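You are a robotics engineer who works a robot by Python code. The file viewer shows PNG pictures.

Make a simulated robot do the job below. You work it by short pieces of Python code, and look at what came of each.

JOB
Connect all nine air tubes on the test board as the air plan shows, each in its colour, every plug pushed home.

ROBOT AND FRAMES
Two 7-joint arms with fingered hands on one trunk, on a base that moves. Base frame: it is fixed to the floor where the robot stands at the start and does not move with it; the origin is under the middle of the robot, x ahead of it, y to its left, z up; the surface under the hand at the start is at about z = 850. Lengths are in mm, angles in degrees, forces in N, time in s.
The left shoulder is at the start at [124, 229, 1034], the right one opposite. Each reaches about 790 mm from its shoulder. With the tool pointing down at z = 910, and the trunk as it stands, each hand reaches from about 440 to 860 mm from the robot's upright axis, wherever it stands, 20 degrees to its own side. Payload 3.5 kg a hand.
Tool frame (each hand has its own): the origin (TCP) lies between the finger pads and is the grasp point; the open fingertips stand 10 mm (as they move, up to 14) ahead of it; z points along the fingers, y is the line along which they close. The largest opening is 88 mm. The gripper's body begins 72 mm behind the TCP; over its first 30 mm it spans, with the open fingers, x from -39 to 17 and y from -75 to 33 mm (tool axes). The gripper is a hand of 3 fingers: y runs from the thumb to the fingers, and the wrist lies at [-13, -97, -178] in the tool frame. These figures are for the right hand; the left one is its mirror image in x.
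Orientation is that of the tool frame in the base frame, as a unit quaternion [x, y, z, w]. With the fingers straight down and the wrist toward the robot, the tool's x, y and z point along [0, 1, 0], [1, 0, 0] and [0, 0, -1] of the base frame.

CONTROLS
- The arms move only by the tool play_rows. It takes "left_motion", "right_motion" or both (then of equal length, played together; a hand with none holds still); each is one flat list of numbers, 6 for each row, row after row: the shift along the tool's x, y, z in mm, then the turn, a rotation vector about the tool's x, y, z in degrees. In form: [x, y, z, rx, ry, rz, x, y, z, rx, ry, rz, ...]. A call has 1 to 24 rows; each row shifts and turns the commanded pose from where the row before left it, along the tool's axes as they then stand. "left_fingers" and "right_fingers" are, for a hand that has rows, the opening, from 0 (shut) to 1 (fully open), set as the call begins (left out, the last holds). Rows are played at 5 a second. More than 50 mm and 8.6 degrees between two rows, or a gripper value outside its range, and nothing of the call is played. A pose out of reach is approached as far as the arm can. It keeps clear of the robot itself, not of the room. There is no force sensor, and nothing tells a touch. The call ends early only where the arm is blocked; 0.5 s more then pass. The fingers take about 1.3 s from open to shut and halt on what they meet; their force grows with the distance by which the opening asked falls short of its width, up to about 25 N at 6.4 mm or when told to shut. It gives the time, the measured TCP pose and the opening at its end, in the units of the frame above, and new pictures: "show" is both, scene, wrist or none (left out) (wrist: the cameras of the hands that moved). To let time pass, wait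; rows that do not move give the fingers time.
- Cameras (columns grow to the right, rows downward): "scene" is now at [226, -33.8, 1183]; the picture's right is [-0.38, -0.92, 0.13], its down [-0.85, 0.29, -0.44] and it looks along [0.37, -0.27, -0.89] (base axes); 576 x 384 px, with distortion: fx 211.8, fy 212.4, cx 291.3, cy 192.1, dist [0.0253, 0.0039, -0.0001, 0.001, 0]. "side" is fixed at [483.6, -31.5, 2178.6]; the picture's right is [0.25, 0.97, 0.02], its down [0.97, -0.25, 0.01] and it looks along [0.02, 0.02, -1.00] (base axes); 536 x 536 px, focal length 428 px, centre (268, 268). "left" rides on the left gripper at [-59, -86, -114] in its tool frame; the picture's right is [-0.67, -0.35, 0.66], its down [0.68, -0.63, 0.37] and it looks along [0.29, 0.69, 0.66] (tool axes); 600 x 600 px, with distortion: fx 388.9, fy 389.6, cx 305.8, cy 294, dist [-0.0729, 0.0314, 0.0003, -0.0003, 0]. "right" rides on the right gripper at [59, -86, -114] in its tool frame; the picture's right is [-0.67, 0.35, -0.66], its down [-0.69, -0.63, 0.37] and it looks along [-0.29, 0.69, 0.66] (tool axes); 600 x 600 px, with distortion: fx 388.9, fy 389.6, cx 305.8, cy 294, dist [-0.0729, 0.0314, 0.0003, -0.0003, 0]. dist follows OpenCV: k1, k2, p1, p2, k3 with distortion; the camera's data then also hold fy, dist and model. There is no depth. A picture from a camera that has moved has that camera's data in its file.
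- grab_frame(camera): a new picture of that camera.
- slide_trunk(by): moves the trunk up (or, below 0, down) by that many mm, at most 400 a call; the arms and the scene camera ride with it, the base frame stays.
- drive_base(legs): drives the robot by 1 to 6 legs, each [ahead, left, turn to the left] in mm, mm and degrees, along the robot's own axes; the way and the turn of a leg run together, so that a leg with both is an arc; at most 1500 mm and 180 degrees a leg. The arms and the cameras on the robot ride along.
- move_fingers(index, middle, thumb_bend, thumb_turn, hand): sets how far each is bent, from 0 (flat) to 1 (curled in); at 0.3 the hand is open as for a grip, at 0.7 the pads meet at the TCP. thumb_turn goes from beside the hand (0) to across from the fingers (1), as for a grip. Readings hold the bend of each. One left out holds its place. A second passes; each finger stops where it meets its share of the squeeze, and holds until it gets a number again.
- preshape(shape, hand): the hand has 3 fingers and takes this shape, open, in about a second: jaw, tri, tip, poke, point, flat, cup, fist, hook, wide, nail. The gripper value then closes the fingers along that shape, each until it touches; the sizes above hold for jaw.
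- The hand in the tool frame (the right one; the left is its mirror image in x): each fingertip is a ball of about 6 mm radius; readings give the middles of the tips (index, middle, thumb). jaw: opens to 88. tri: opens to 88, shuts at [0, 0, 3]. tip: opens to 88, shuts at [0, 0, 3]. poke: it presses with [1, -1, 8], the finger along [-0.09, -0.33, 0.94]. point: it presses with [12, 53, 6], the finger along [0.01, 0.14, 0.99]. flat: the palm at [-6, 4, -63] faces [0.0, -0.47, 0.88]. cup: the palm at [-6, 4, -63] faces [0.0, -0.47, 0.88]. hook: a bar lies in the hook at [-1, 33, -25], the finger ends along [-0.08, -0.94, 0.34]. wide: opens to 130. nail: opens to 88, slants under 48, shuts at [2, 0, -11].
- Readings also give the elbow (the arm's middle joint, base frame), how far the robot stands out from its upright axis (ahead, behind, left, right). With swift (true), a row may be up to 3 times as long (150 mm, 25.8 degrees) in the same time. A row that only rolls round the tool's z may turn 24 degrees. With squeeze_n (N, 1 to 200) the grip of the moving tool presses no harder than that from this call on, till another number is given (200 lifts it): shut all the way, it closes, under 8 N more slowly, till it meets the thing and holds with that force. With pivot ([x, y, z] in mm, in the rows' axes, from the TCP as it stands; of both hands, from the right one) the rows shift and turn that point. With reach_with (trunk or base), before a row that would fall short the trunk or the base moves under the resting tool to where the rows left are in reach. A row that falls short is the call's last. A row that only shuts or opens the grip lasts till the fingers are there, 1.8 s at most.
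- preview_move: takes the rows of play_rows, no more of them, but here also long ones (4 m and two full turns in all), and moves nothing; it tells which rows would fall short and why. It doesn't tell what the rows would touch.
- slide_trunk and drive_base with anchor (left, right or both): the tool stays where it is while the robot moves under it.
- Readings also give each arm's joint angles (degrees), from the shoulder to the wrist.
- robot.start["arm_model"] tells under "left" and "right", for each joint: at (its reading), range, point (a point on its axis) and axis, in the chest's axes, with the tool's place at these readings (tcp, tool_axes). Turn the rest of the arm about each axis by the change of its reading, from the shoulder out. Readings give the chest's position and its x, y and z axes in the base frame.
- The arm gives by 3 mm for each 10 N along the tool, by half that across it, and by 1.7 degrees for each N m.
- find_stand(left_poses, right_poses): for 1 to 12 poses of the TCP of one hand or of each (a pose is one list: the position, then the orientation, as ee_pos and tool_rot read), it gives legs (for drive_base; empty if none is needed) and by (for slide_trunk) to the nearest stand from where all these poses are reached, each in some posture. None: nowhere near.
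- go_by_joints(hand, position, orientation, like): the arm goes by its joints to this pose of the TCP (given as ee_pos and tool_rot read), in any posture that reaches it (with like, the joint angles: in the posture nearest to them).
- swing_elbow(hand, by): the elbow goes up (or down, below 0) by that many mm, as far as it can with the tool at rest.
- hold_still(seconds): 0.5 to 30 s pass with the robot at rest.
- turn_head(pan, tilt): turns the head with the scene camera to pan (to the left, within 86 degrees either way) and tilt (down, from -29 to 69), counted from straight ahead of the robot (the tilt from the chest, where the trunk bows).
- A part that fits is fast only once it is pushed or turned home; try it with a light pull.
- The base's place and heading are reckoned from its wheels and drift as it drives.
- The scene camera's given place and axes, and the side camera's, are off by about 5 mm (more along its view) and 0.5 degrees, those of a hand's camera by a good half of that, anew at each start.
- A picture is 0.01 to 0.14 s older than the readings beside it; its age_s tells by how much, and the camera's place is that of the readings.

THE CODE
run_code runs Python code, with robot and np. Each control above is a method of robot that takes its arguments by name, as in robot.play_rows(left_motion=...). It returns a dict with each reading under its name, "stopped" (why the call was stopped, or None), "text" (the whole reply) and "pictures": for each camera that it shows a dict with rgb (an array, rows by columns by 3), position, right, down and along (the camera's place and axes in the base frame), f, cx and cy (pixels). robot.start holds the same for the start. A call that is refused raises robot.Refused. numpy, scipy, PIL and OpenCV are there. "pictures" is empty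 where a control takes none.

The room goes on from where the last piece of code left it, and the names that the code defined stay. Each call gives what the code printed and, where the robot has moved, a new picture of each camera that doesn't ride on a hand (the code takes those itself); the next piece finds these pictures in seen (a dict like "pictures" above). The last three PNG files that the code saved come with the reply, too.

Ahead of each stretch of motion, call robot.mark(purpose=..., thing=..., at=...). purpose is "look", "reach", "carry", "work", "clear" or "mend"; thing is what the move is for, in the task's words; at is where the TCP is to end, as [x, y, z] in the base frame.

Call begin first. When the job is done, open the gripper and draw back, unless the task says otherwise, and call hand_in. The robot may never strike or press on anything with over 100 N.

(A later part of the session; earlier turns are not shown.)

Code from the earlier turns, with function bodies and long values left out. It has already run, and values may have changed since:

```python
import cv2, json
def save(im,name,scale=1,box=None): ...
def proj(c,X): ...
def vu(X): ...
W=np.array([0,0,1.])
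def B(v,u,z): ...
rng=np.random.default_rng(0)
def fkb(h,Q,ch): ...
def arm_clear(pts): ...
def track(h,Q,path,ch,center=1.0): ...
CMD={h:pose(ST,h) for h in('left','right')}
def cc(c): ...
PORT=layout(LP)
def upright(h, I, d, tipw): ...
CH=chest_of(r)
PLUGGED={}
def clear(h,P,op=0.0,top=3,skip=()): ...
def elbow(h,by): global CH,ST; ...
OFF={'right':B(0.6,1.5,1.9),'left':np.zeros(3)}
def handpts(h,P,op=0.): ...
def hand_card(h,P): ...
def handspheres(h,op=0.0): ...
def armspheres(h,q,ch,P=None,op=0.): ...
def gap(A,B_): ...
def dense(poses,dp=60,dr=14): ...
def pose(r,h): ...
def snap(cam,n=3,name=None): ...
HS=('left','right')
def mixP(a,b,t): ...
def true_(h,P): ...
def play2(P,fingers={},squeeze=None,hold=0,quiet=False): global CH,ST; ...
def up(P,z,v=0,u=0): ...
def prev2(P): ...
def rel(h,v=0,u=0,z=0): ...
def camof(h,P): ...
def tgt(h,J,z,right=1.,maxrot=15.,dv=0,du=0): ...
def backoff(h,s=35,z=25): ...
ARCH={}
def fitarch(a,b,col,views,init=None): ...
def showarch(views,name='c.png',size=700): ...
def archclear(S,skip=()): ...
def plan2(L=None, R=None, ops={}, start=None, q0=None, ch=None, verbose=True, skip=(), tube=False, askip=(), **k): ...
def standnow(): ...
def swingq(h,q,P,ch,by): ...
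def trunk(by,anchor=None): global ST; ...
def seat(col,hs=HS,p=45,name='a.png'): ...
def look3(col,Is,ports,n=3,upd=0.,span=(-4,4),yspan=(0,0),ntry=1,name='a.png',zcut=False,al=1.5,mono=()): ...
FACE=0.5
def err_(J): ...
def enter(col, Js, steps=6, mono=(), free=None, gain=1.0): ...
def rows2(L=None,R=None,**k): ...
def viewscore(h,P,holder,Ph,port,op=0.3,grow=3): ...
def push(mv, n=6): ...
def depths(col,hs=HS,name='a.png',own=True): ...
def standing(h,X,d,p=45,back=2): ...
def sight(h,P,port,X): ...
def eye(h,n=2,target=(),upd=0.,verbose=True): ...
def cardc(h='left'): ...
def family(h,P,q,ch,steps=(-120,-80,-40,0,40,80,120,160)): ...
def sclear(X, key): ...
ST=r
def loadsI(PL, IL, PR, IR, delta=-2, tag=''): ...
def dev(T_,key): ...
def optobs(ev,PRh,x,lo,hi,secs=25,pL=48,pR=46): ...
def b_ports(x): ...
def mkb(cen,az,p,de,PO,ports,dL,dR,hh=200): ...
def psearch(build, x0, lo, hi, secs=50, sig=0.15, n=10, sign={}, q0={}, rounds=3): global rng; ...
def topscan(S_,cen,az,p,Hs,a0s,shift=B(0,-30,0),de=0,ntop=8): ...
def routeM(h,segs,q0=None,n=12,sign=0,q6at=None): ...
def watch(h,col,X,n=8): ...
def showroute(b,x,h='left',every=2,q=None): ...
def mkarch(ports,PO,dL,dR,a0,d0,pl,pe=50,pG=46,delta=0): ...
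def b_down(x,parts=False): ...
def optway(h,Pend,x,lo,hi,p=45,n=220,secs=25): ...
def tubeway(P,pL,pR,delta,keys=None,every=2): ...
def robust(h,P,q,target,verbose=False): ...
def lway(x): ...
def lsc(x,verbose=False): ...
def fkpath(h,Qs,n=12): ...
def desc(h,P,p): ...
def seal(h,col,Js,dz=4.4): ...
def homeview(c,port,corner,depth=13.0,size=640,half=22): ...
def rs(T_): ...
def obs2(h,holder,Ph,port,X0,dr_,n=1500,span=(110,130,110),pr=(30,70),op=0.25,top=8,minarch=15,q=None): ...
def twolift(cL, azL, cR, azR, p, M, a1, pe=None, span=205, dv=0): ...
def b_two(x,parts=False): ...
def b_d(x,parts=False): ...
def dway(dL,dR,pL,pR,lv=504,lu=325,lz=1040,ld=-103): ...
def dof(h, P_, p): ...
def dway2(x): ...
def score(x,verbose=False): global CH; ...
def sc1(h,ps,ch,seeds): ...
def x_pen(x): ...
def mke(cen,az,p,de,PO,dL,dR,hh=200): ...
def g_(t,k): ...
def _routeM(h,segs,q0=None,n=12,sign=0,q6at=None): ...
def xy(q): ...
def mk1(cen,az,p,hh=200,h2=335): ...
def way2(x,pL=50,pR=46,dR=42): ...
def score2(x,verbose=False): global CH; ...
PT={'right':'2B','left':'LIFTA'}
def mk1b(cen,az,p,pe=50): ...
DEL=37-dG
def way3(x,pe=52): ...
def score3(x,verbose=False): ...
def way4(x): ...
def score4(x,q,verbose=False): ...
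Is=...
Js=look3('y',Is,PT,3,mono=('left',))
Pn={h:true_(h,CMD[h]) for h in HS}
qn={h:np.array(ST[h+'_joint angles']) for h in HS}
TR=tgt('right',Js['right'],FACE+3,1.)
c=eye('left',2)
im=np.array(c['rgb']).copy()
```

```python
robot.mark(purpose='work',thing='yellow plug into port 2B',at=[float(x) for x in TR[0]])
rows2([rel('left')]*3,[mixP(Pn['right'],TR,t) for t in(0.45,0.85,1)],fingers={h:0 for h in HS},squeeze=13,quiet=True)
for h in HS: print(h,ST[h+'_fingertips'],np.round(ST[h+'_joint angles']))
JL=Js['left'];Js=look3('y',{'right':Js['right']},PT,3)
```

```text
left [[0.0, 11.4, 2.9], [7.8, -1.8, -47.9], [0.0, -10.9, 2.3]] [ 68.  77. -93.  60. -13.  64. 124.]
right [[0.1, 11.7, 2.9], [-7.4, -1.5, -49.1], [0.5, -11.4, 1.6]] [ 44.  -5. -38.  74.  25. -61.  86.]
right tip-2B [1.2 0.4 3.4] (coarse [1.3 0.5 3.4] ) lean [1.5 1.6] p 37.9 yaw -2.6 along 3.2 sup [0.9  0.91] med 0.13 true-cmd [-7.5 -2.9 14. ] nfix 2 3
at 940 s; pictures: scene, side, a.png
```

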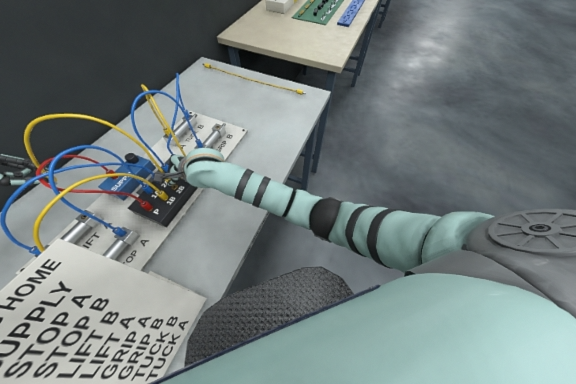

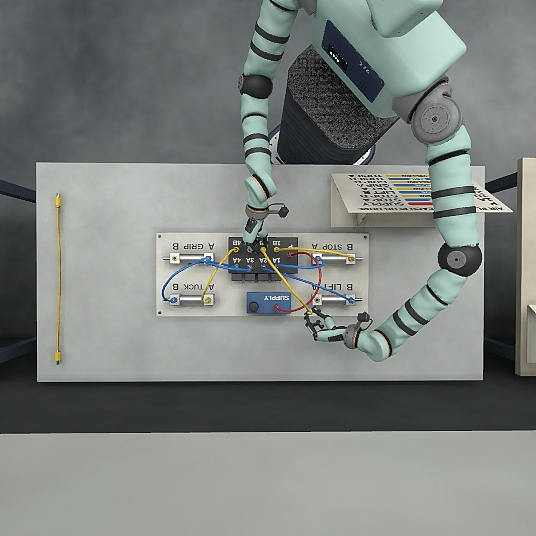

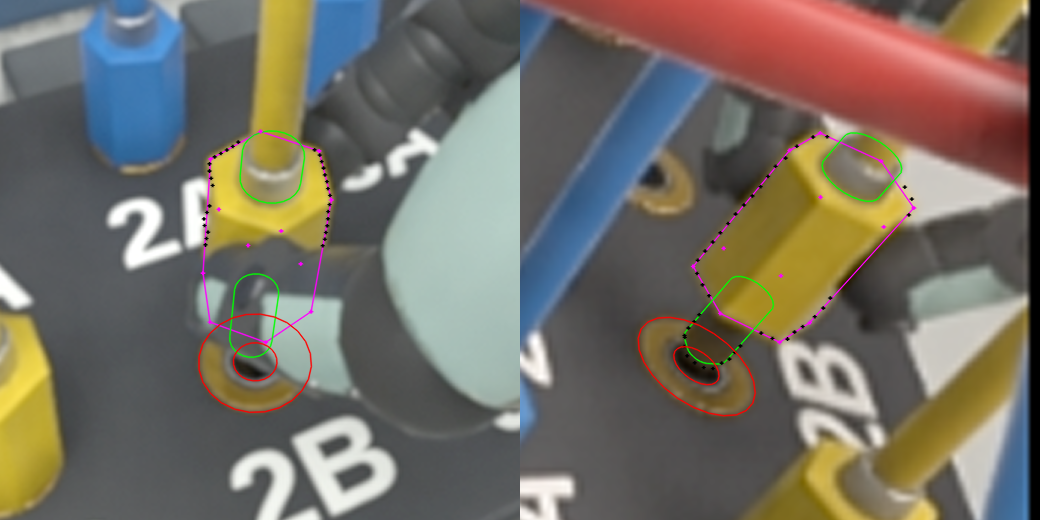

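```python
Js,ok=enter('y',Js,3,free={});print(ok,err_(Js['right']),ST['right_fingertips'])
```

```text
right hover
right tip-2B [-0.1  0.7  2.4] (coarse [-0.2  0.6  2.2] ) lean [0.6 0.5] p 37.1 yaw -2.7 along 3.1 sup [0.91 0.9 ] med 0.12 true-cmd [-7.9 -2.6 14.3] nfix 2 3
   right in
right tip-2B [ 0.3  0.4 -0.8] (coarse [ 0.3  0.5 -0.8] ) lean [ 0.9 -0.1] p 37.3 yaw -1.9 along 3.3 sup [0.9  0.87] med 0.14 true-cmd [-7.6 -2.2 14.8] nfix 2 3
True (array([0.3, 0.4]), np.float64(-1.3), np.float64(0.940295843809026)) [[0.1, 11.7, 2.9], [-7.4, -1.5, -49.1], [0.5, -11.4, 1.6]]
at 943 s; pictures: scene, side, a.png
```

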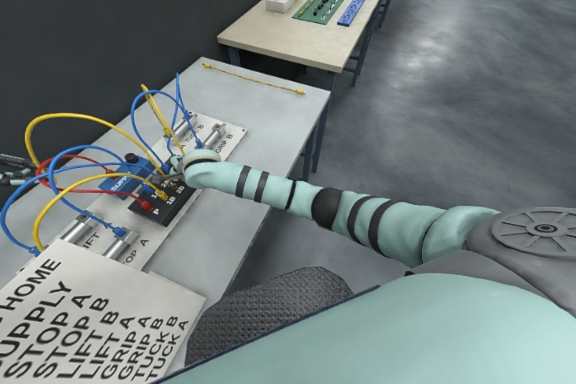

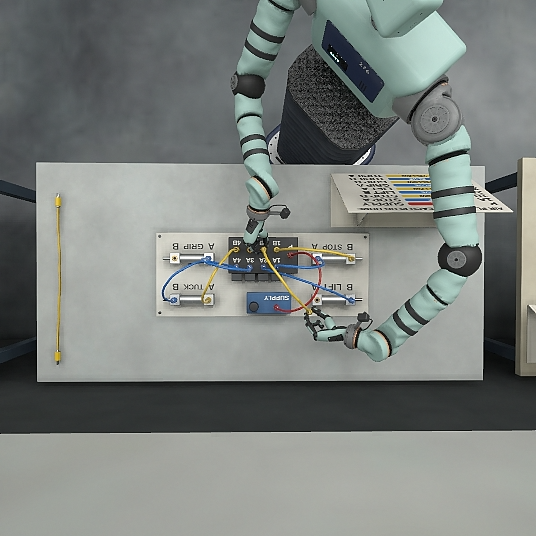

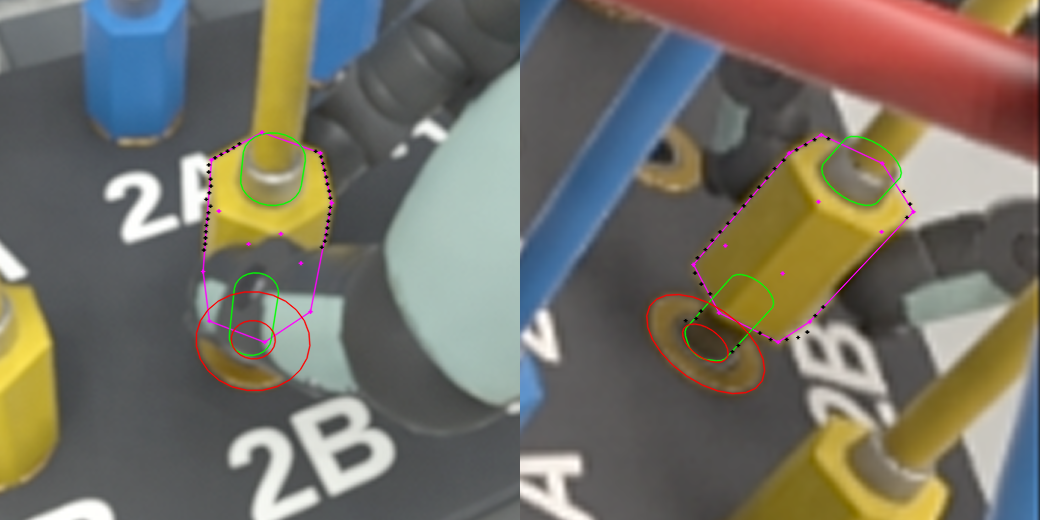

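```python
Js,e=seal('right','y',Js,4.8);print(e,ST['right_fingertips'])
```

```text
right tip-2B [ 0.5  0.4 -3. ] (coarse [ 0.6  0.3 -3. ] ) lean [ 1.1 -0.5] p 37.5 yaw -1.5 along 2.3 sup [0.9 0.8] med 0.16 true-cmd [-7.4 -2.2 16.5] nfix 1 3
(array([0.5, 0.4]), np.float64(-3.5), np.float64(1.2658137899200899)) [[1.9, 10.2, 2.9], [-7.4, -1.5, -49.1], [1.8, -11.0, 2.0]]
at 944 s; pictures: scene, side, a.png
```

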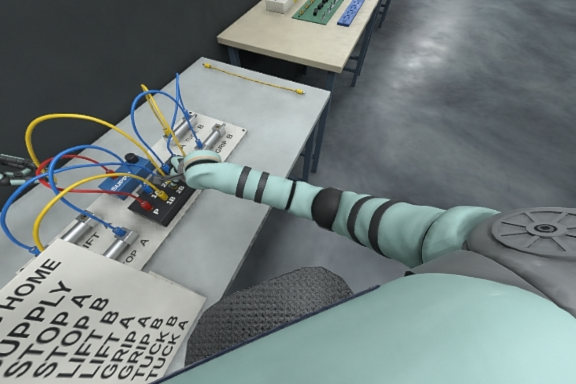

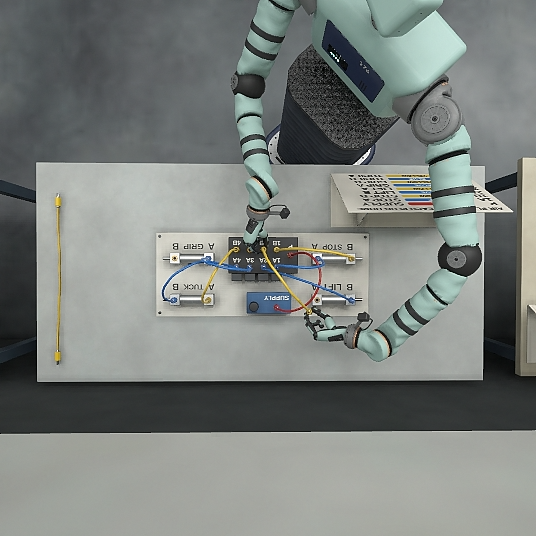

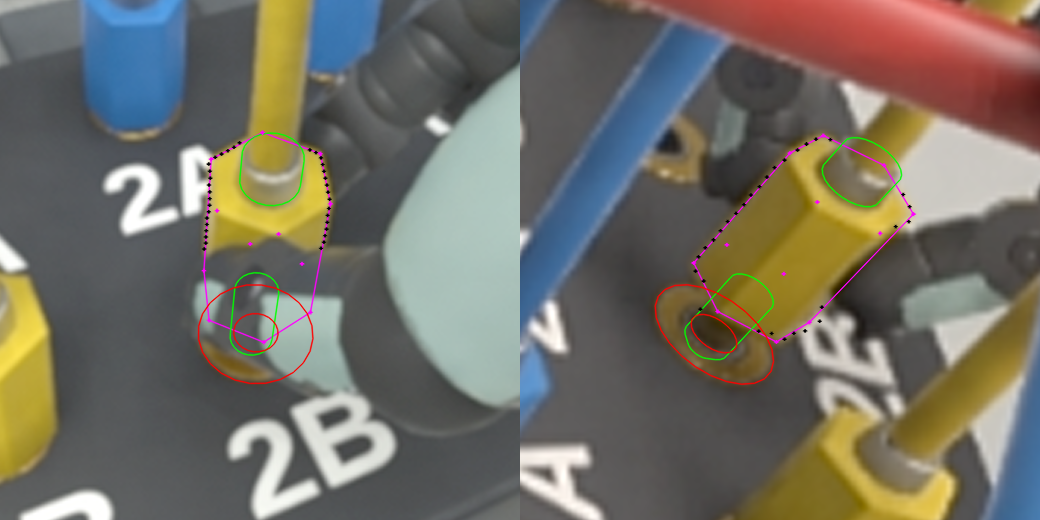

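```python
push({'right':(0.4,-0.2,19)});print(ST['right_fingertips'])
D_=depths('y',('right',));print(D_)
```

```text
right vu [434.  107.5 911.3] meas-cmd(vu) [-9.4 -2.4 22.5] rot [-0.2  0.5  0.1] w 11.2 q [ 49   0 -49  71  26 -56  96] elbow [ -17.7   58.6 1027.5] t 945.4 stopped: None
[[1.9, 10.2, 2.9], [-7.4, -1.5, -49.1], [1.6, -10.0, 2.6]]
2B depth 13.0 lean [-0.9 -1.1] sup 0.83 med 0.44 [24, 33]
    right true-cmd [-8.7 -1.6 23.2] nfix 1 1
{'right': np.float64(12.959247183969978)}
at 945 s; pictures: scene, side, a.png
```

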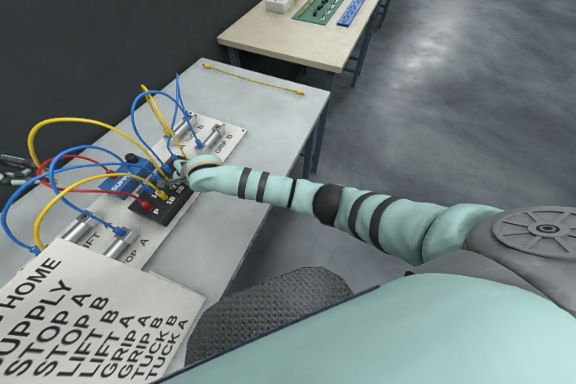

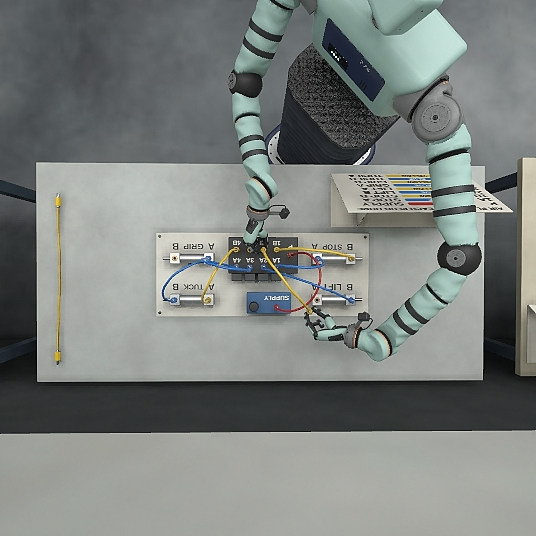

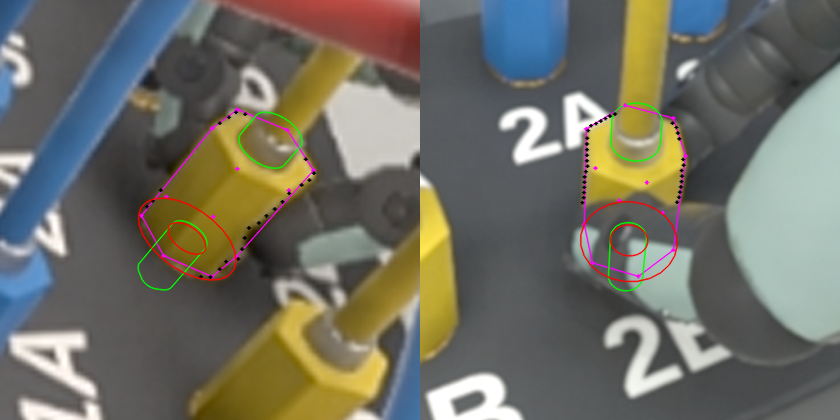

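```python
h='right';rows2(None,[rel(h,0,0,z) for z in(4.5,9.5,13)]);print(ST['right_fingertips'])
D_=depths('y',('right',));print(D_)
```

```text
right vu [435.  108.9 912.5] meas-cmd(vu) [-8.4 -1.  10.7] rot [ 0.  -0.1  0.5] w 10.3 q [ 49   0 -48  72  26 -58  96] elbow [ -14.9   57.3 1025.6] t 946.2 stopped: None
[[1.9, 10.2, 2.9], [-7.4, -1.5, -49.1], [1.4, -10.9, 2.0]]
2B depth 12.2 lean [-0.7 -0.9] sup 0.86 med 0.22 [24, 33]
    right true-cmd [-7.6 -1.7 13.2] nfix 1 1
{'right': np.float64(12.229243220761646)}
at 946 s; pictures: scene, side, a.png
```

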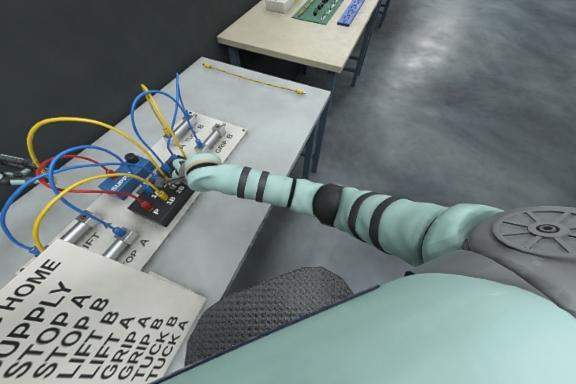

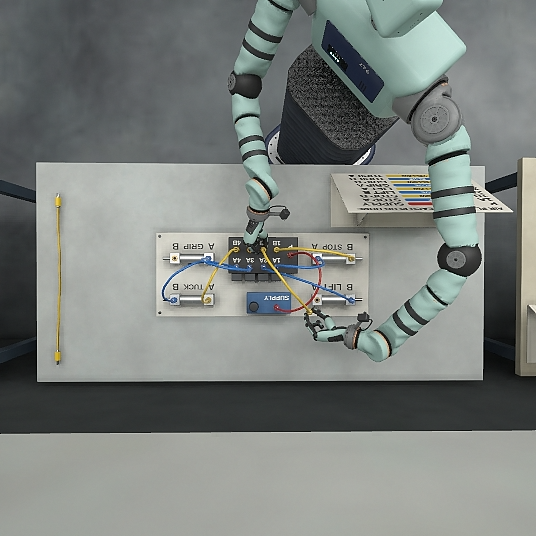

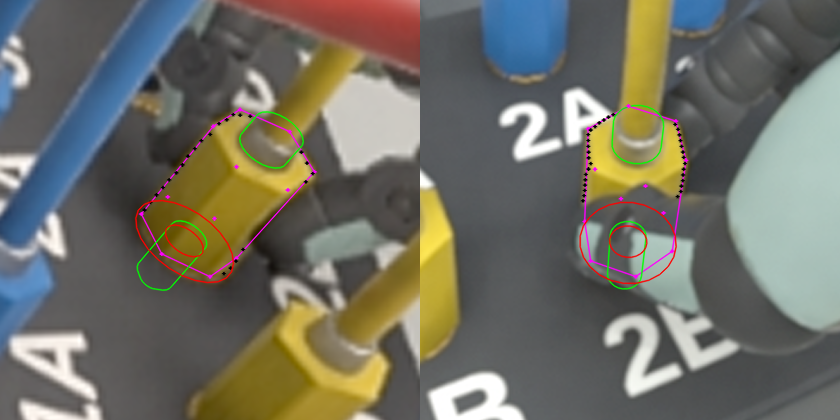

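```python
PLUGGED['2B']='y';PR2B=true_('right',CMD['right']);IR2B=Js['right']
IL=seat('y',('left',),66,'a.png')['left']
qn={h:np.array(ST[h+'_joint angles']) for h in HS}
for dL in(-130,-135,-140):
    ps=[upright('left',IL,dL,PORT['LIFTA']+W*z) for z in(45,0,-14,-22)];qs=swingq('left',qn['left'],true_('left',CMD['left']),CH,35);T=track('left',qs,dense([true_('left',CMD['left'])]+ps),CH,0.3);T1=track('left',qs,dense([true_('left',CMD['left'])]+ps),CH,1)
    print(dL,T['Q'].round(),T['card'].round(),T['err'].round(1),T1['Q'].round(),T1['card'].round(),[round(archclear(handpts('left',p_,0.15))[0]) for p_ in ps[:3]],clear('left',ps[2],0.15,2))
PLh=upright('left',IL,-135,PORT['LIFTA']+W*2)
r_=loadsI(PLh,IL,PR2B,IR2B,DEL,'at LIFTA');Xe=r_['X'];print([(round(sclear(Xe[2:-2],k_)),k_) for k_ in('P-SUP','1A-STOPA','2A-LIFTB','1B-STOPB')])
def obs3(h,holder,Ph,port,X0,dr_,n=1500,span=(110,130,110),pr=(30,70),op=0.25,top=8,minarch=15,q=None,q2min=-6,ch=None):
    ch=ch or CH;own=camof(holder,Ph)['position'];ro=PORT[port]-own;ro/=np.linalg.norm(ro);out=[];Pn=true_(h,CMD[h]);q=ST[h+'_joint angles'] if q is None else q
    for i in range(n):
        X=X0+B(*(rng.uniform(-1,1,3)*span));d=rng.uniform(*dr_);p=rng.uniform(*pr);P=standing(h,X,d,p);k=cc(camof(h,P));u_=proj(k,PORT[port]+W*20)
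        if u_.min()<45 or u_.max()>555 or (PORT[port]-k['position'])@k['along']<50: continue
        S=handpts(h,P,op)
        if archclear(S)[0]<minarch or hand_card(h,P)<30 or clear(h,P,op,1)[0][1]<14: continue
        v_,dist,az,dip=viewscore(h,P,holder,Ph,port,op)
        if v_<0.85 or gap(S,handpts(holder,Ph))<30: continue
        sg=min(sight(h,P,port,A_['X']) for A_ in ARCH.values())
        r2=(PORT[port]-k['position'])/dist;verg=np.degrees(np.arccos(ro@r2));out.append((v_*np.sin(np.radians(min(verg,70)))*min(1,330/dist)-0.0008*np.linalg.norm(P[0]-Pn[0])+0.005*min(sg,25),v_,vu(X).round(),round(d),round(p),round(dist),round(az),round(dip),round(verg),round(sg),P))
    out.sort(key=lambda o:-o[0]);res=[]
    for o in out:
        P=o[-1];T=track(h,q,dense([Pn,P],50,12),ch);ac=archclear(armspheres(h,T['Q'][0],ch,P,op))[0]
        if T['err'][0]>1 or T['mg'][0]<10 or arm_clear(fkb(h,T['Q'],ch)[2])[0]<20 or T['Q'][0][1]<q2min or ac<10: continue
        res.append(o);print(np.round(o[:2],2),*o[2:-1],'arch',round(ac),'card',round(hand_card(h,P)),T['Q'][0].round())
        if len(res)>=top: break
    return res
ARCH['2B-LIFTA']=dict(X=Xe,col='y',a='2B',b='LIFTA')
res=obs3('right','left',PLh,'LIFTA',B(380,150,960),(30,90),n=2500,span=(40,90,45),pr=(35,75))
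```

```text
left pads off their flats (deg) [-9.  0.] along [-3.3 -1.6] pitch 73 sup 0.83
-130 [[  51.   66. -105.   50.   28.   77.   92.]] [11.] [0.] [[ 47.  66. -96.  50.  22.  74.  96.]] [5.] [6, 8, 8] [('thumb/plugLIFTB', 3.6), ('middle/lift', 7.2)]
-135 [[  51.   61. -106.   41.   21.   86.   94.]] [0.] [0.] [[ 48.  62. -97.  41.  14.  83.  97.]] [-5.] [12, 16, 16] [('thumb/lift', 7.7), ('middle/lift', 7.9)]
-140 [[  50.   54. -107.   25.   13.   98.   95.]] [-19.] [0.] [[ 48.  55. -97.  26.   5.  96.  98.]] [-22.] [18, 23, 24] [('thumb/lift', 7.7), ('middle/lift', 8.6)]
at LIFTA hinge [ 1.1 -1.9] side [-0.9 -2. ] tw 3.4 ok apex [ 506.  191. 1097.] arch 1
[(3, 'P-SUP'), (-13, '1A-STOPA'), (15, '2A-LIFTB'), (32, '1B-STOPB')]
[0.97 1.  ] [392. 168. 915.] 46 52 344 16 24 87 50 arch 25 card 110 [ 38.   5. -51.  86.  27. -49.  97.]
[0.97 0.98] [410. 209. 922.] 55 45 320 10 29 80 33 arch 20 card 71 [ 47.   1. -55.  81.  35. -53.  92.]
[0.97 0.98] [391. 177. 927.] 52 39 336 13 29 81 40 arch 27 card 86 [ 45.   4. -53.  87.  36. -66.  95.]
[0.96 0.98] [404. 188. 917.] 36 64 335 12 23 85 36 arch 24 card 84 [ 28.  -3. -49.  84.   2. -39. 110.]
[0.96 1.  ] [384. 137. 916.] 62 36 350 21 26 89 28 arch 27 card 136 [ 52.  11. -55.  82.  52. -57.  77.]
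[0.96 0.98] [389. 200. 916.] 49 40 328 8 28 79 24 arch 36 card 61 [ 42.   1. -55.  88.  29. -67. 100.]
[0.96 0.98] [405. 206. 936.] 65 39 331 12 31 79 36 arch 18 card 82 [ 54.   4. -57.  81.  50. -56.  81.]
[0.96 0.98] [411. 214. 931.] 54 49 327 10 29 80 32 arch 20 card 74 [ 46.   1. -55.  82.  34. -51.  93.]
at 946 s; pictures: a.png
```

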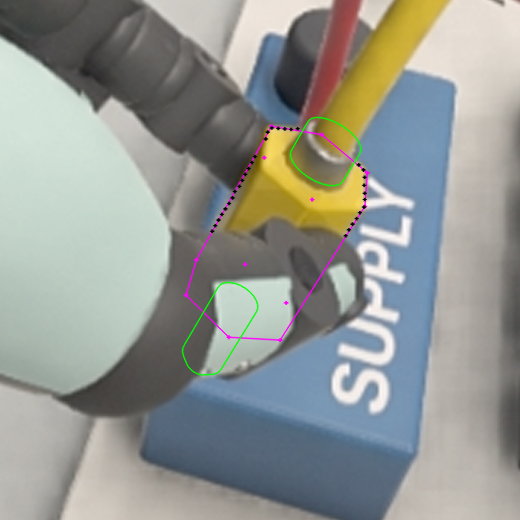

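```python
Po=standing('right',B(390,174,925),50,44);print(np.round(viewscore('right',Po,'left',PLh,'LIFTA',0.25),2),proj(cc(camof('right',Po)),PORT['LIFTA']+W*np.array([[0],[60]])).round(),min(sight('right',Po,'LIFTA',A_['X']) for A_ in ARCH.values()))
def relway(): return [backoff('right',18,10),backoff('right',48,20),standing('right',B(378,120,932),46,41),Po]
P,info,qe=plan2(None,relway(),ops={'right':0.25},skip=('plug2B',))
cl_=[clear('right',p_,0.25,1)[0] for p_ in P['right']];print(cl_);print(clear('right',true_('right',CMD['right']),0.25,4))
if min(c_[1] for c_ in cl_[1:])>6 and prev2(P):
    robot.mark(purpose='clear',thing='yellow plug in port 2B',at=[float(x) for x in Po[0]])
    rows2(None,[rel('right',0,0,-2.5)],fingers={'right':0.25},quiet=True)
    P['right'][0]=true_('right',CMD['right']);play2(P)
    Js=look3('y',{'left':IL},PT,3)
```

```text
[  0.98 341.57  14.33  27.67] [[ 83. 226.]
 [ 50. 149.]] 44.328301191888706
   right {'err': 0.0, 'mg': 26, 'ez': 1002, 'card': 97, 'self': 72, 'clear': ('thumb/manifold', 19.3, 1), 'q': [42, 5, -52, 88, 33, -60, 95], 'arch': (17, '2B-LIFTA', 1), 'archend': 27}
   {'gap': (223, 5), 'rows': 5}
[('index/plug2B', 1.1), ('index/plug2B', 10.1), ('index/plug2B', 30.3), ('index/plug2B', 31.0), ('index/plug1B', 25.2), ('index/plug1B', 21.6)]
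[('index/plug2B', 1.1), ('thumb/plug2B', 3.3), ('middle/plug2B', 7.0), ('thumb/manifold', 10.7)]
every row is in reach
right vu [389.  171.7 929. ] meas-cmd(vu) [-8.3 -1.8 14.1] rot [0.1 0.  0.3] w 23.2 q [ 44   6 -54  88  34 -60  98] elbow [ -54.2   43.3 1010. ] t 948.5 stopped: None
left tip-LIFTA [ 28.7 -32.9  89.8] (coarse [ 28.8 -33.   89.8] ) lean [12.7 10.3] p 69.7 yaw -1.2 along 3.8 sup [0.84 0.88] med 0.09 true-cmd [ 1.9 -0.6 -2.3] nfix 2 1
at 948 s; pictures: scene, side, a.png
```

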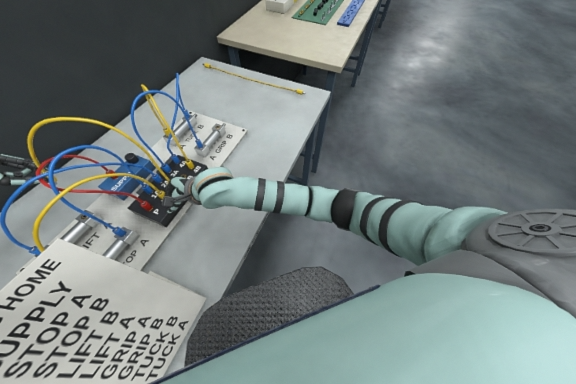

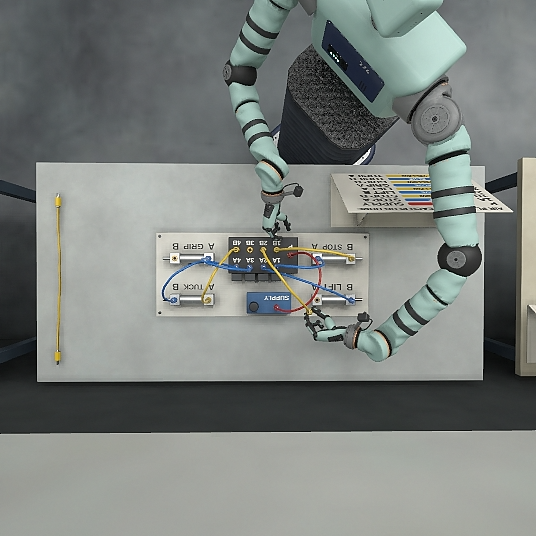

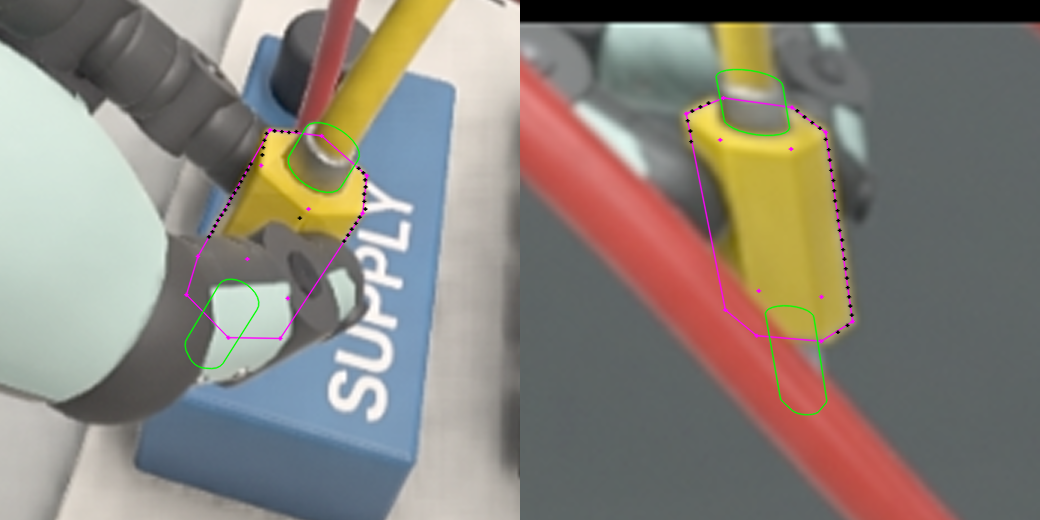

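```python
IL=Js['left'];Pn=true_('left',CMD['left']);qn=np.array(ST['left_joint angles'])
def tipw(P_,I): return P_[0]+P_[1]@I['tip']
for pn,dL,z in((42,-147,55),(38,-147,55),(42,-147,45),(46,-147,50),(42,-152,55)):
    Pt=standing('left',PORT['LIFTA']+B(2,0,z),dL,pn);r_=loadsI(Pt,IL,PR2B,IR2B,DEL,str((pn,dL,z)));T=track('left',qn,dense([Pn,Pt]),CH)
    print('     tip',vu(tipw(Pt,IL)-PORT['LIFTA']).round(),[(round(sclear(r_['X'][2:-2],k_)),k_) for k_ in('P-SUP','1A-STOPA','2A-LIFTB')],'hand',[round(archclear(handpts('left',p_,0.12),('2B-LIFTA',))[0]) for p_ in dense([Pn,Pt],20,5)],T['Q'].round(),T['card'].round())
```

```text
(42, -147, 55) hinge [-17.4 -20. ] side [-0.6 -5.5] tw 5.9 ok apex [ 480.  173. 1111.] arch -6
     tip [13.  5. 29.] [(-19, 'P-SUP'), (2, '1A-STOPA'), (5, '2A-LIFTB')] hand [32, 43, 34, 26, 19] [[ 62.  81. -93.  70. -14.  51. 119.]] [71.]
(38, -147, 55) hinge [-20.4 -22. ] side [-0.4 -5.7] tw 6.0 ok apex [ 477.  172. 1111.] arch -6
     tip [14.  6. 30.] [(-22, 'P-SUP'), (0, '1A-STOPA'), (3, '2A-LIFTB')] hand [32, 43, 33, 25, 17] [[ 64.  82. -95.  73. -16.  46. 121.]] [73.]
(42, -147, 45) hinge [-19.1 -19.1] side [-0.7 -5.2] tw 6.0 ok apex [ 484.  176. 1107.] arch -6
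     tip [13.  5. 19.] [(-22, 'P-SUP'), (1, '1A-STOPA'), (7, '2A-LIFTB')] hand [32, 42, 38, 31, 25, 21] [[ 61.  79. -93.  68. -14.  51. 118.]] [66.]
(46, -147, 50) hinge [-15.3 -17.5] side [-0.8 -5.1] tw 5.9 ok apex [ 484.  176. 1109.] arch -6
     tip [11.  4. 23.] [(7, 'P-SUP'), (3, '1A-STOPA'), (8, '2A-LIFTB')] hand [32, 44, 35, 28, 21] [[ 60.  78. -92.  65. -13.  56. 116.]] [62.]
(42, -152, 55) hinge [-17.3 -19.6] side [-0.1 -7.7] tw 7.5 ok apex [ 476.  177. 1110.] arch -6
     tip [13.  4. 29.] [(6, 'P-SUP'), (-1, '1A-STOPA'), (1, '2A-LIFTB')] hand [32, 43, 37, 29, 23] [[ 63.  78. -93.  64. -18.  59. 115.]] [67.]
at 948 s; pictures: none, as the robot has not moved
```

```python
Pt=standing('left',PORT['LIFTA']+B(2,0,52),-147,42)
robot.mark(purpose='carry',thing='yellow plug for LIFT A',at=[float(x) for x in Pt[0]])
P,info,qe=plan2([(mixP(Pn,Pt,0.5)[0]+B(6,6,4),mixP(Pn,Pt,0.5)[1]),Pt],None,askip=('2B-LIFTA',),dp=25,dr=5)
if prev2(P):
    play2(P);print(cardc(),ST['left_fingertips'])
    Js=look3('y',{'left':IL},PT,3)
```

```text
left {'err': 0.0, 'mg': 49, 'ez': 1228, 'card': 69, 'self': 286, 'clear': ('index/lift', 47.7, 5), 'q': [62, 80, -92, 69, -15, 51, 119], 'arch': (19, '2A-LIFTB', 5), 'archend': 19}
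   {'gap': (207, 5), 'rows': 5}
every row is in reach
left vu [594.3 273.5 948.1] meas-cmd(vu) [ 1.8 -0.8 -2.7] rot [ 0.2  0.2 -0.3] w 9.5 q [ 62  80 -94  69 -14  51 118] elbow [ 471.8  546.1 1230.4] t 949.8 stopped: None
69.81410477797206 [[0.1, 12.4, 3.0], [7.5, -1.5, -48.8], [-1.2, -10.7, 2.7]]
left tip-LIFTA [10.7  2.1 21.8] (coarse [10.6  2.1 21.7] ) lean [13.9 12.8] p 60.8 yaw -2.6 along 3.5 sup [0.81 0.91] med 0.18 true-cmd [ 2.2 -1.3 -3.3] nfix 2 1
at 950 s; pictures: scene, side, a.png
```

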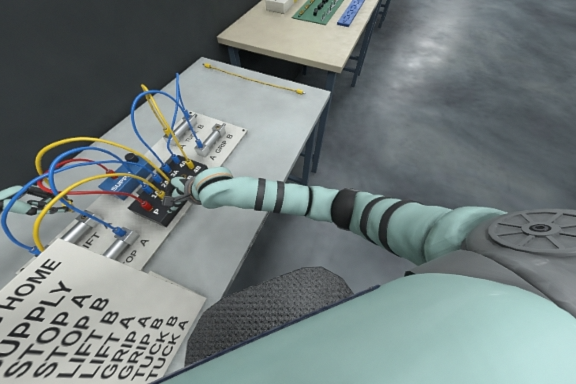

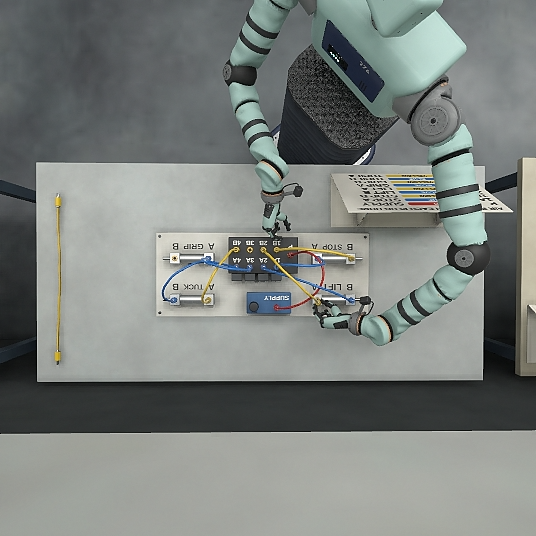

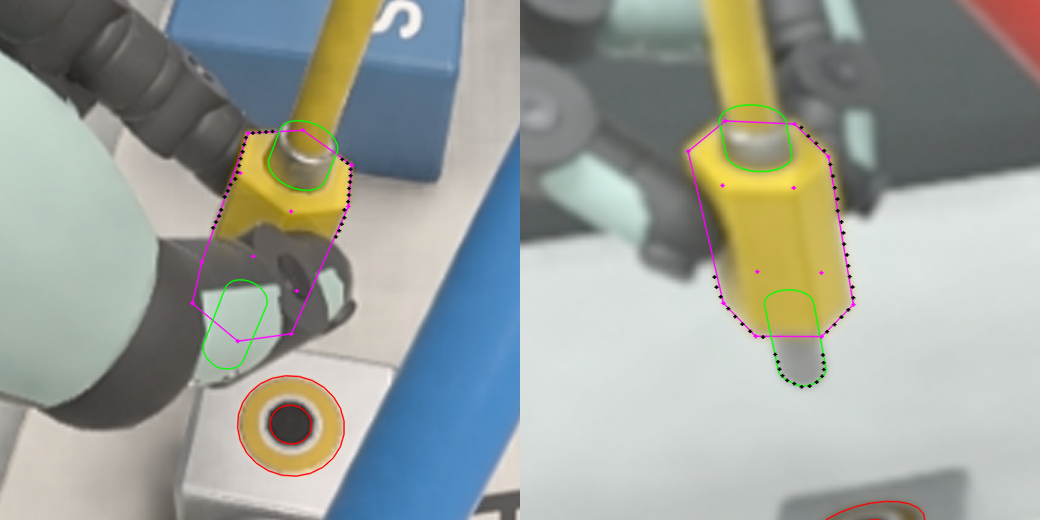

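```python
rows2([rel('left')]*5,None,fingers={'left':0},squeeze=7,quiet=True);print(ST['left_fingertips'])
Js=look3('y',Js,PT,3)
```

```text
[[-1.0, 12.5, 3.7], [6.8, -1.8, -45.8], [-1.6, -10.9, 3.2]]
left tip-LIFTA [ 9.8  1.  21.3] (coarse [ 9.4  0.9 21.2] ) lean [12.8 11. ] p 58.8 yaw -1.8 along 3.6 sup [0.81 0.91] med 0.16 true-cmd [ 2.2 -1.4 -3.4] nfix 2 1
at 952 s; pictures: scene, side, a.png
```

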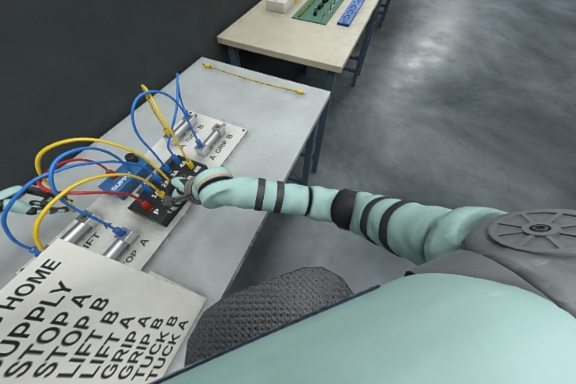

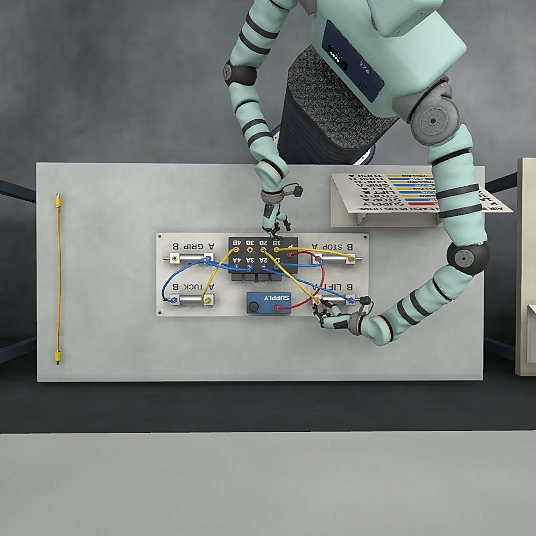

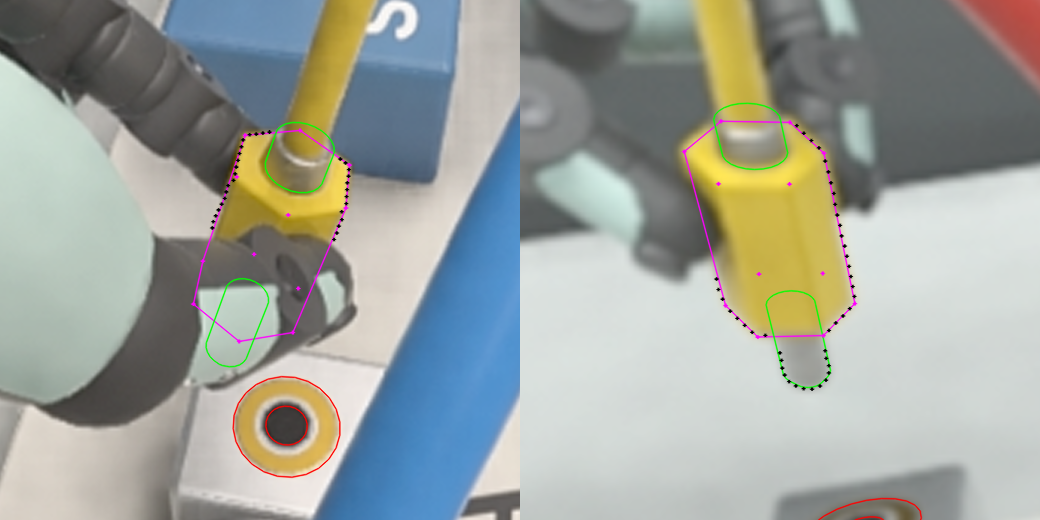

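```python
IL=Js['left'];Pn=true_('left',CMD['left']);qn=np.array(ST['left_joint angles'])
cs=snap('side',3);csn=snap('scene',3);cr=eye('right',2,verbose=False);cl=eye('left',2,verbose=False)
for k_ in('2A-LIFTB','P-SUP','1A-STOPA'): A_=ARCH[k_];old=A_['X'].copy();fitarch(A_['a'],A_['b'],A_['col'],[cs,csn,cr,cl],init=old);print('   moved',np.linalg.norm(ARCH[k_]['X']-old,axis=1).max().round())
showarch([cs,csn],'a.png')
for by in(0,30):
  qs=swingq('left',qn,Pn,CH,by) if by else qn
  for dL in(-136,-141,-146):
    ps=[upright('left',IL,dL,PORT['LIFTA']+W*z) for z in(10,0,-14,-22)];T=track('left',qs,dense([Pn]+ps),CH,0.3);T1=track('left',qs,dense([Pn]+ps),CH,1)
    S=handpts('left',ps[2],0.15);d_=np.linalg.norm(S[0][:,None]-ARCH['2A-LIFTB']['X'][None],axis=2).min(1)-S[1]-3;N_=handspheres('left',0.15)[0]
    print(by,dL,T['Q'].round(),T['card'].round(),T1['card'].round(),[round(archclear(handpts('left',p_,0.15),('2B-LIFTA',))[0]) for p_ in ps[:3]],N_[int(d_.argmin())],clear('left',ps[2],0.15,2),round(sight('left',ps[1],'LIFTA',ARCH['2A-LIFTB']['X'])))
```

```text
2A LIFTB cost 187 apex [ 537.1  245.5 1066.8]
   moved 8.0
P SUP cost 396 apex [ 502.3  266.9 1066.8]
   moved 20.0
1A STOPA cost 350 apex [ 482.2  210.6 1110.4]
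   moved 10.0
0 -136 [[ 46.  72. -84.  58.   3.  59. 108.]] [22.] [21.] [12, 13, 13] thumb [('thumb/lift', 9.8), ('index/lift', 10.4)] -8
0 -141 [[ 49.  68. -86.  50.  -3.  68. 107.]] [17.] [16.] [18, 20, 20] camera [('thumb/lift', 9.8), ('index/lift', 10.4)] 13
0 -146 [[ 51.  64. -88.  41. -10.  79. 104.]] [9.] [8.] [24, 25, 22] camera [('thumb/lift', 9.8), ('index/lift', 10.4)] 37
30 -136 [[  57.   71. -106.   58.   19.   63.   98.]] [38.] [32.] [12, 13, 13] thumb [('thumb/lift', 9.8), ('index/lift', 10.4)] -8
30 -141 [[  58.   68. -107.   50.   12.   72.   98.]] [31.] [26.] [18, 20, 20] camera [('thumb/lift', 9.8), ('index/lift', 10.4)] 13
30 -146 [[  58.   63. -108.   41.    6.   82.   97.]] [21.] [16.] [24, 25, 22] camera [('thumb/lift', 9.8), ('index/lift', 10.4)] 37
at 952 s; pictures: a.png
```

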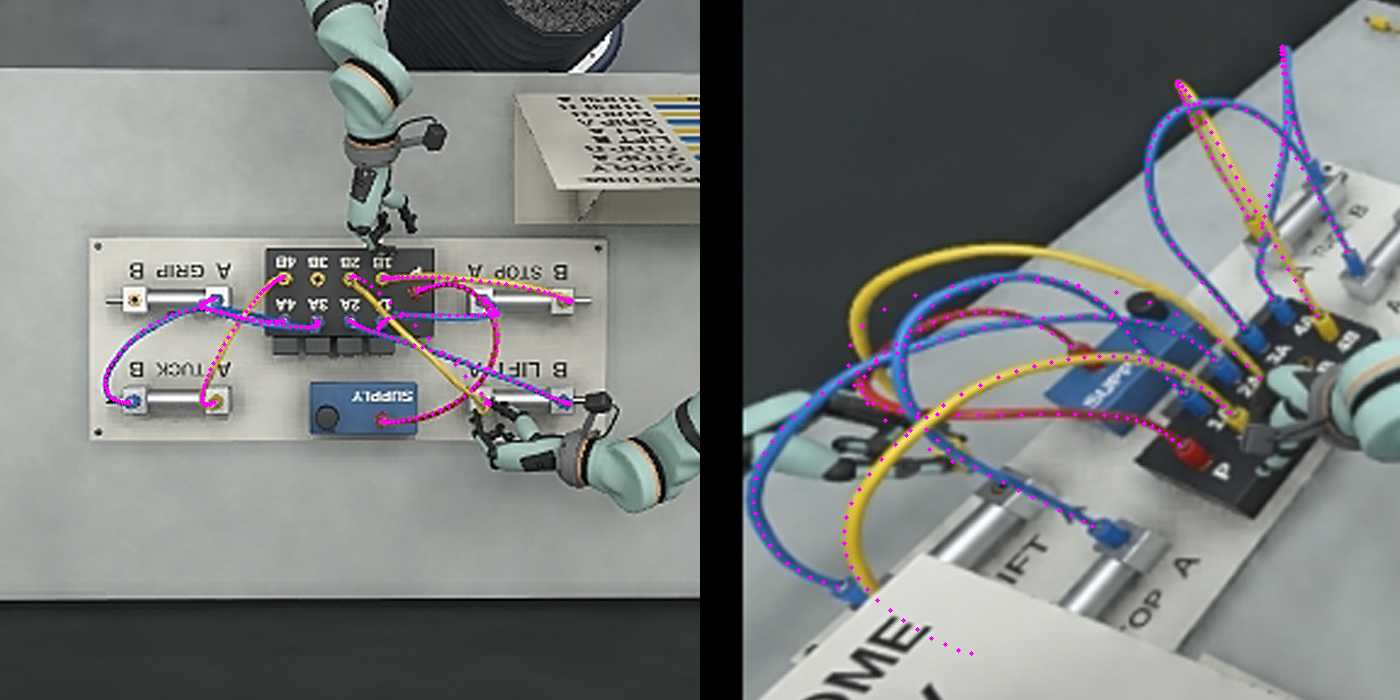

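```python
robot.mark(purpose='work',thing='yellow plug into LIFT A',at=[float(x) for x in PORT['LIFTA']+W*16])
rows2([rel('left')],None,fingers={'left':0},squeeze=13,quiet=True)
elbow('left',32);print(cardc())
Js=look3('y',Js,PT,3);IL=Js['left'];Pn=true_('left',CMD['left']);OFF['left']=Js['left']['off'].copy();Pn=true_('left',CMD['left'])
Pt=upright('left',IL,-142,PORT['LIFTA']+W*5)
P,info,qe=plan2([Pt],None,askip=('2B-LIFTA',),dp=12,dr=5);print([vu(tipw(p_,IL)-PORT['LIFTA']).round().tolist() for p_ in P['left']])
```

```text
left vu [594.5 273.4 948.6] meas-cmd(vu) [ 2.  -1.  -2.2] rot [ 0.2  0.2 -0.4] w 9.2 q [  78   78 -120   69    7   53  105] elbow [ 472.4  519.8 1258.9] t 953.5 stopped: None
86.97917974060147
left tip-LIFTA [ 8.4  1.2 21.7] (coarse [ 8.4  1.3 21.6] ) lean [10.2 11. ] p 56.7 yaw -3.2 along 3.1 sup [0.8  0.92] med 0.14 true-cmd [ 2.3 -1.4 -3.3] nfix 2 1
   left {'err': 0.0, 'mg': 32, 'ez': 1191, 'card': 44, 'self': 283, 'clear': ('thumb/lift', 28.1, 5), 'q': [58, 73, -100, 56, 5, 68, 102], 'arch': (20, '2A-LIFTB', 5), 'archend': 20}
   {'gap': (206, 5), 'rows': 5}
[[9.0, 1.0, 22.0], [8.0, 1.0, 20.0], [5.0, 1.0, 15.0], [3.0, 0.0, 11.0], [1.0, 0.0, 7.0], [0.0, 0.0, 5.0]]
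at 954 s; pictures: scene, side, a.png
```

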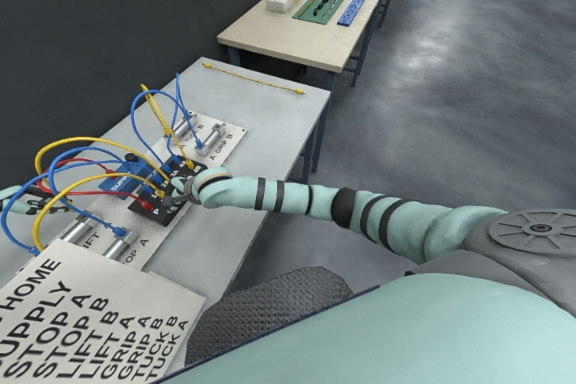

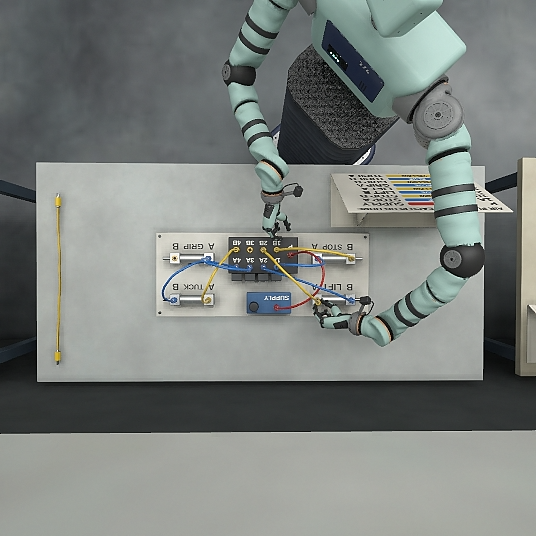

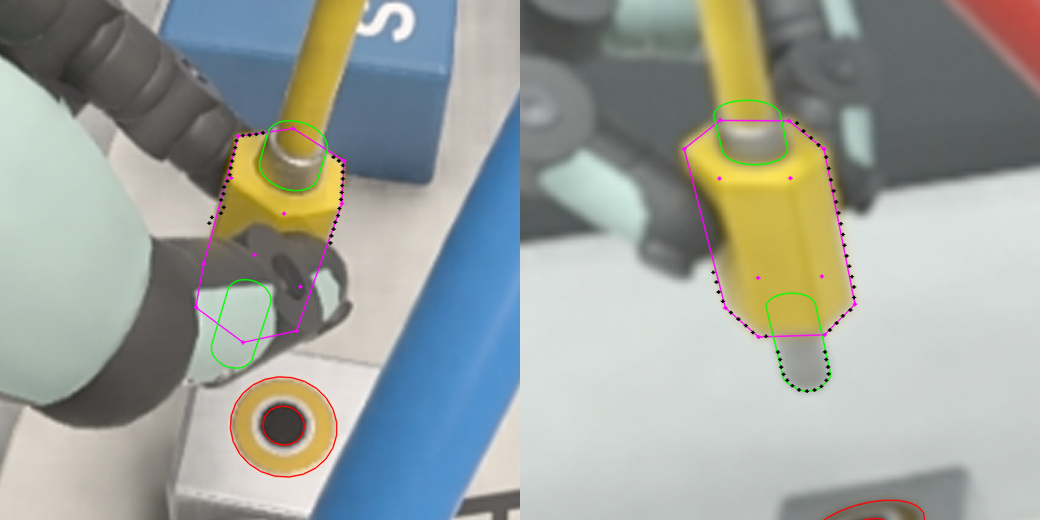

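```python
if prev2(P):
    play2(P);print(cardc(),ST['left_fingertips'])
    Js=look3('y',Js,PT,3)
```

```text
every row is in reach
left vu [590.6 280.3 931. ] meas-cmd(vu) [ 1.1  1.  -2.8] rot [-0.1  0.  -0.2] w 9.2 q [  64   73 -112   58   14   70   96] elbow [ 470.4  518.4 1205. ] t 955.0 stopped: None
54.871642669614985 [[0.5, 12.1, 3.4], [7.3, -2.5, -49.2], [-0.8, -10.4, 2.2]]
left tip-LIFTA [1.3 1.7 5.1] (coarse [1.4 1.7 5.1] ) lean [4.  2.5] p 61.5 yaw -2.7 along 3.3 sup [0.73 0.9 ] med 0.15 true-cmd [ 1.3 -0.8 -2.9] nfix 2 1
at 955 s; pictures: scene, side, a.png
```

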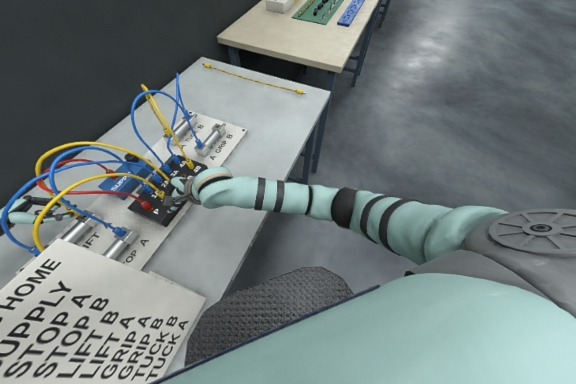

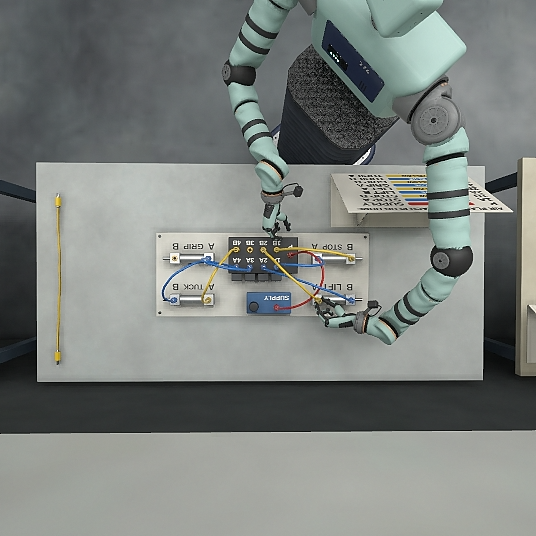

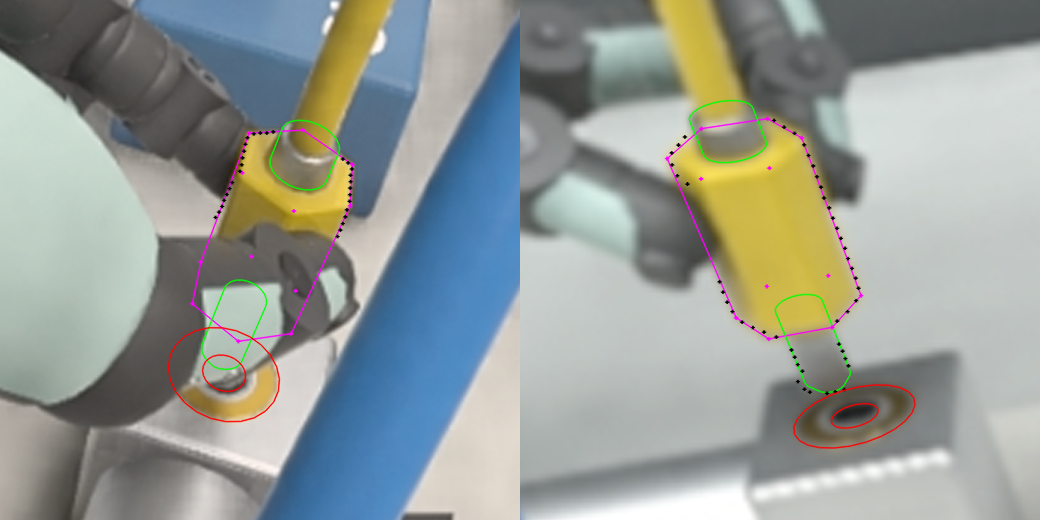

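```python
h='left';T_=tgt(h,Js[h],FACE+1.4,0.5);rows2([mixP(true_(h,CMD[h]),T_,0.6),T_],None,quiet=True);print(cardc())
Js=look3('y',Js,PT,3,span=(0,0))
```

```text
47.80845821314263
left tip-LIFTA [0.5 0.2 2.1] (coarse [0.3 0.  2.1] ) lean [2.6 1.8] p 62.3 yaw -2.8 along 3.5 sup [0.78 0.88] med 0.18 true-cmd [ 1.5 -0.8 -2.5] nfix 2 1
at 956 s; pictures: scene, side, a.png
```

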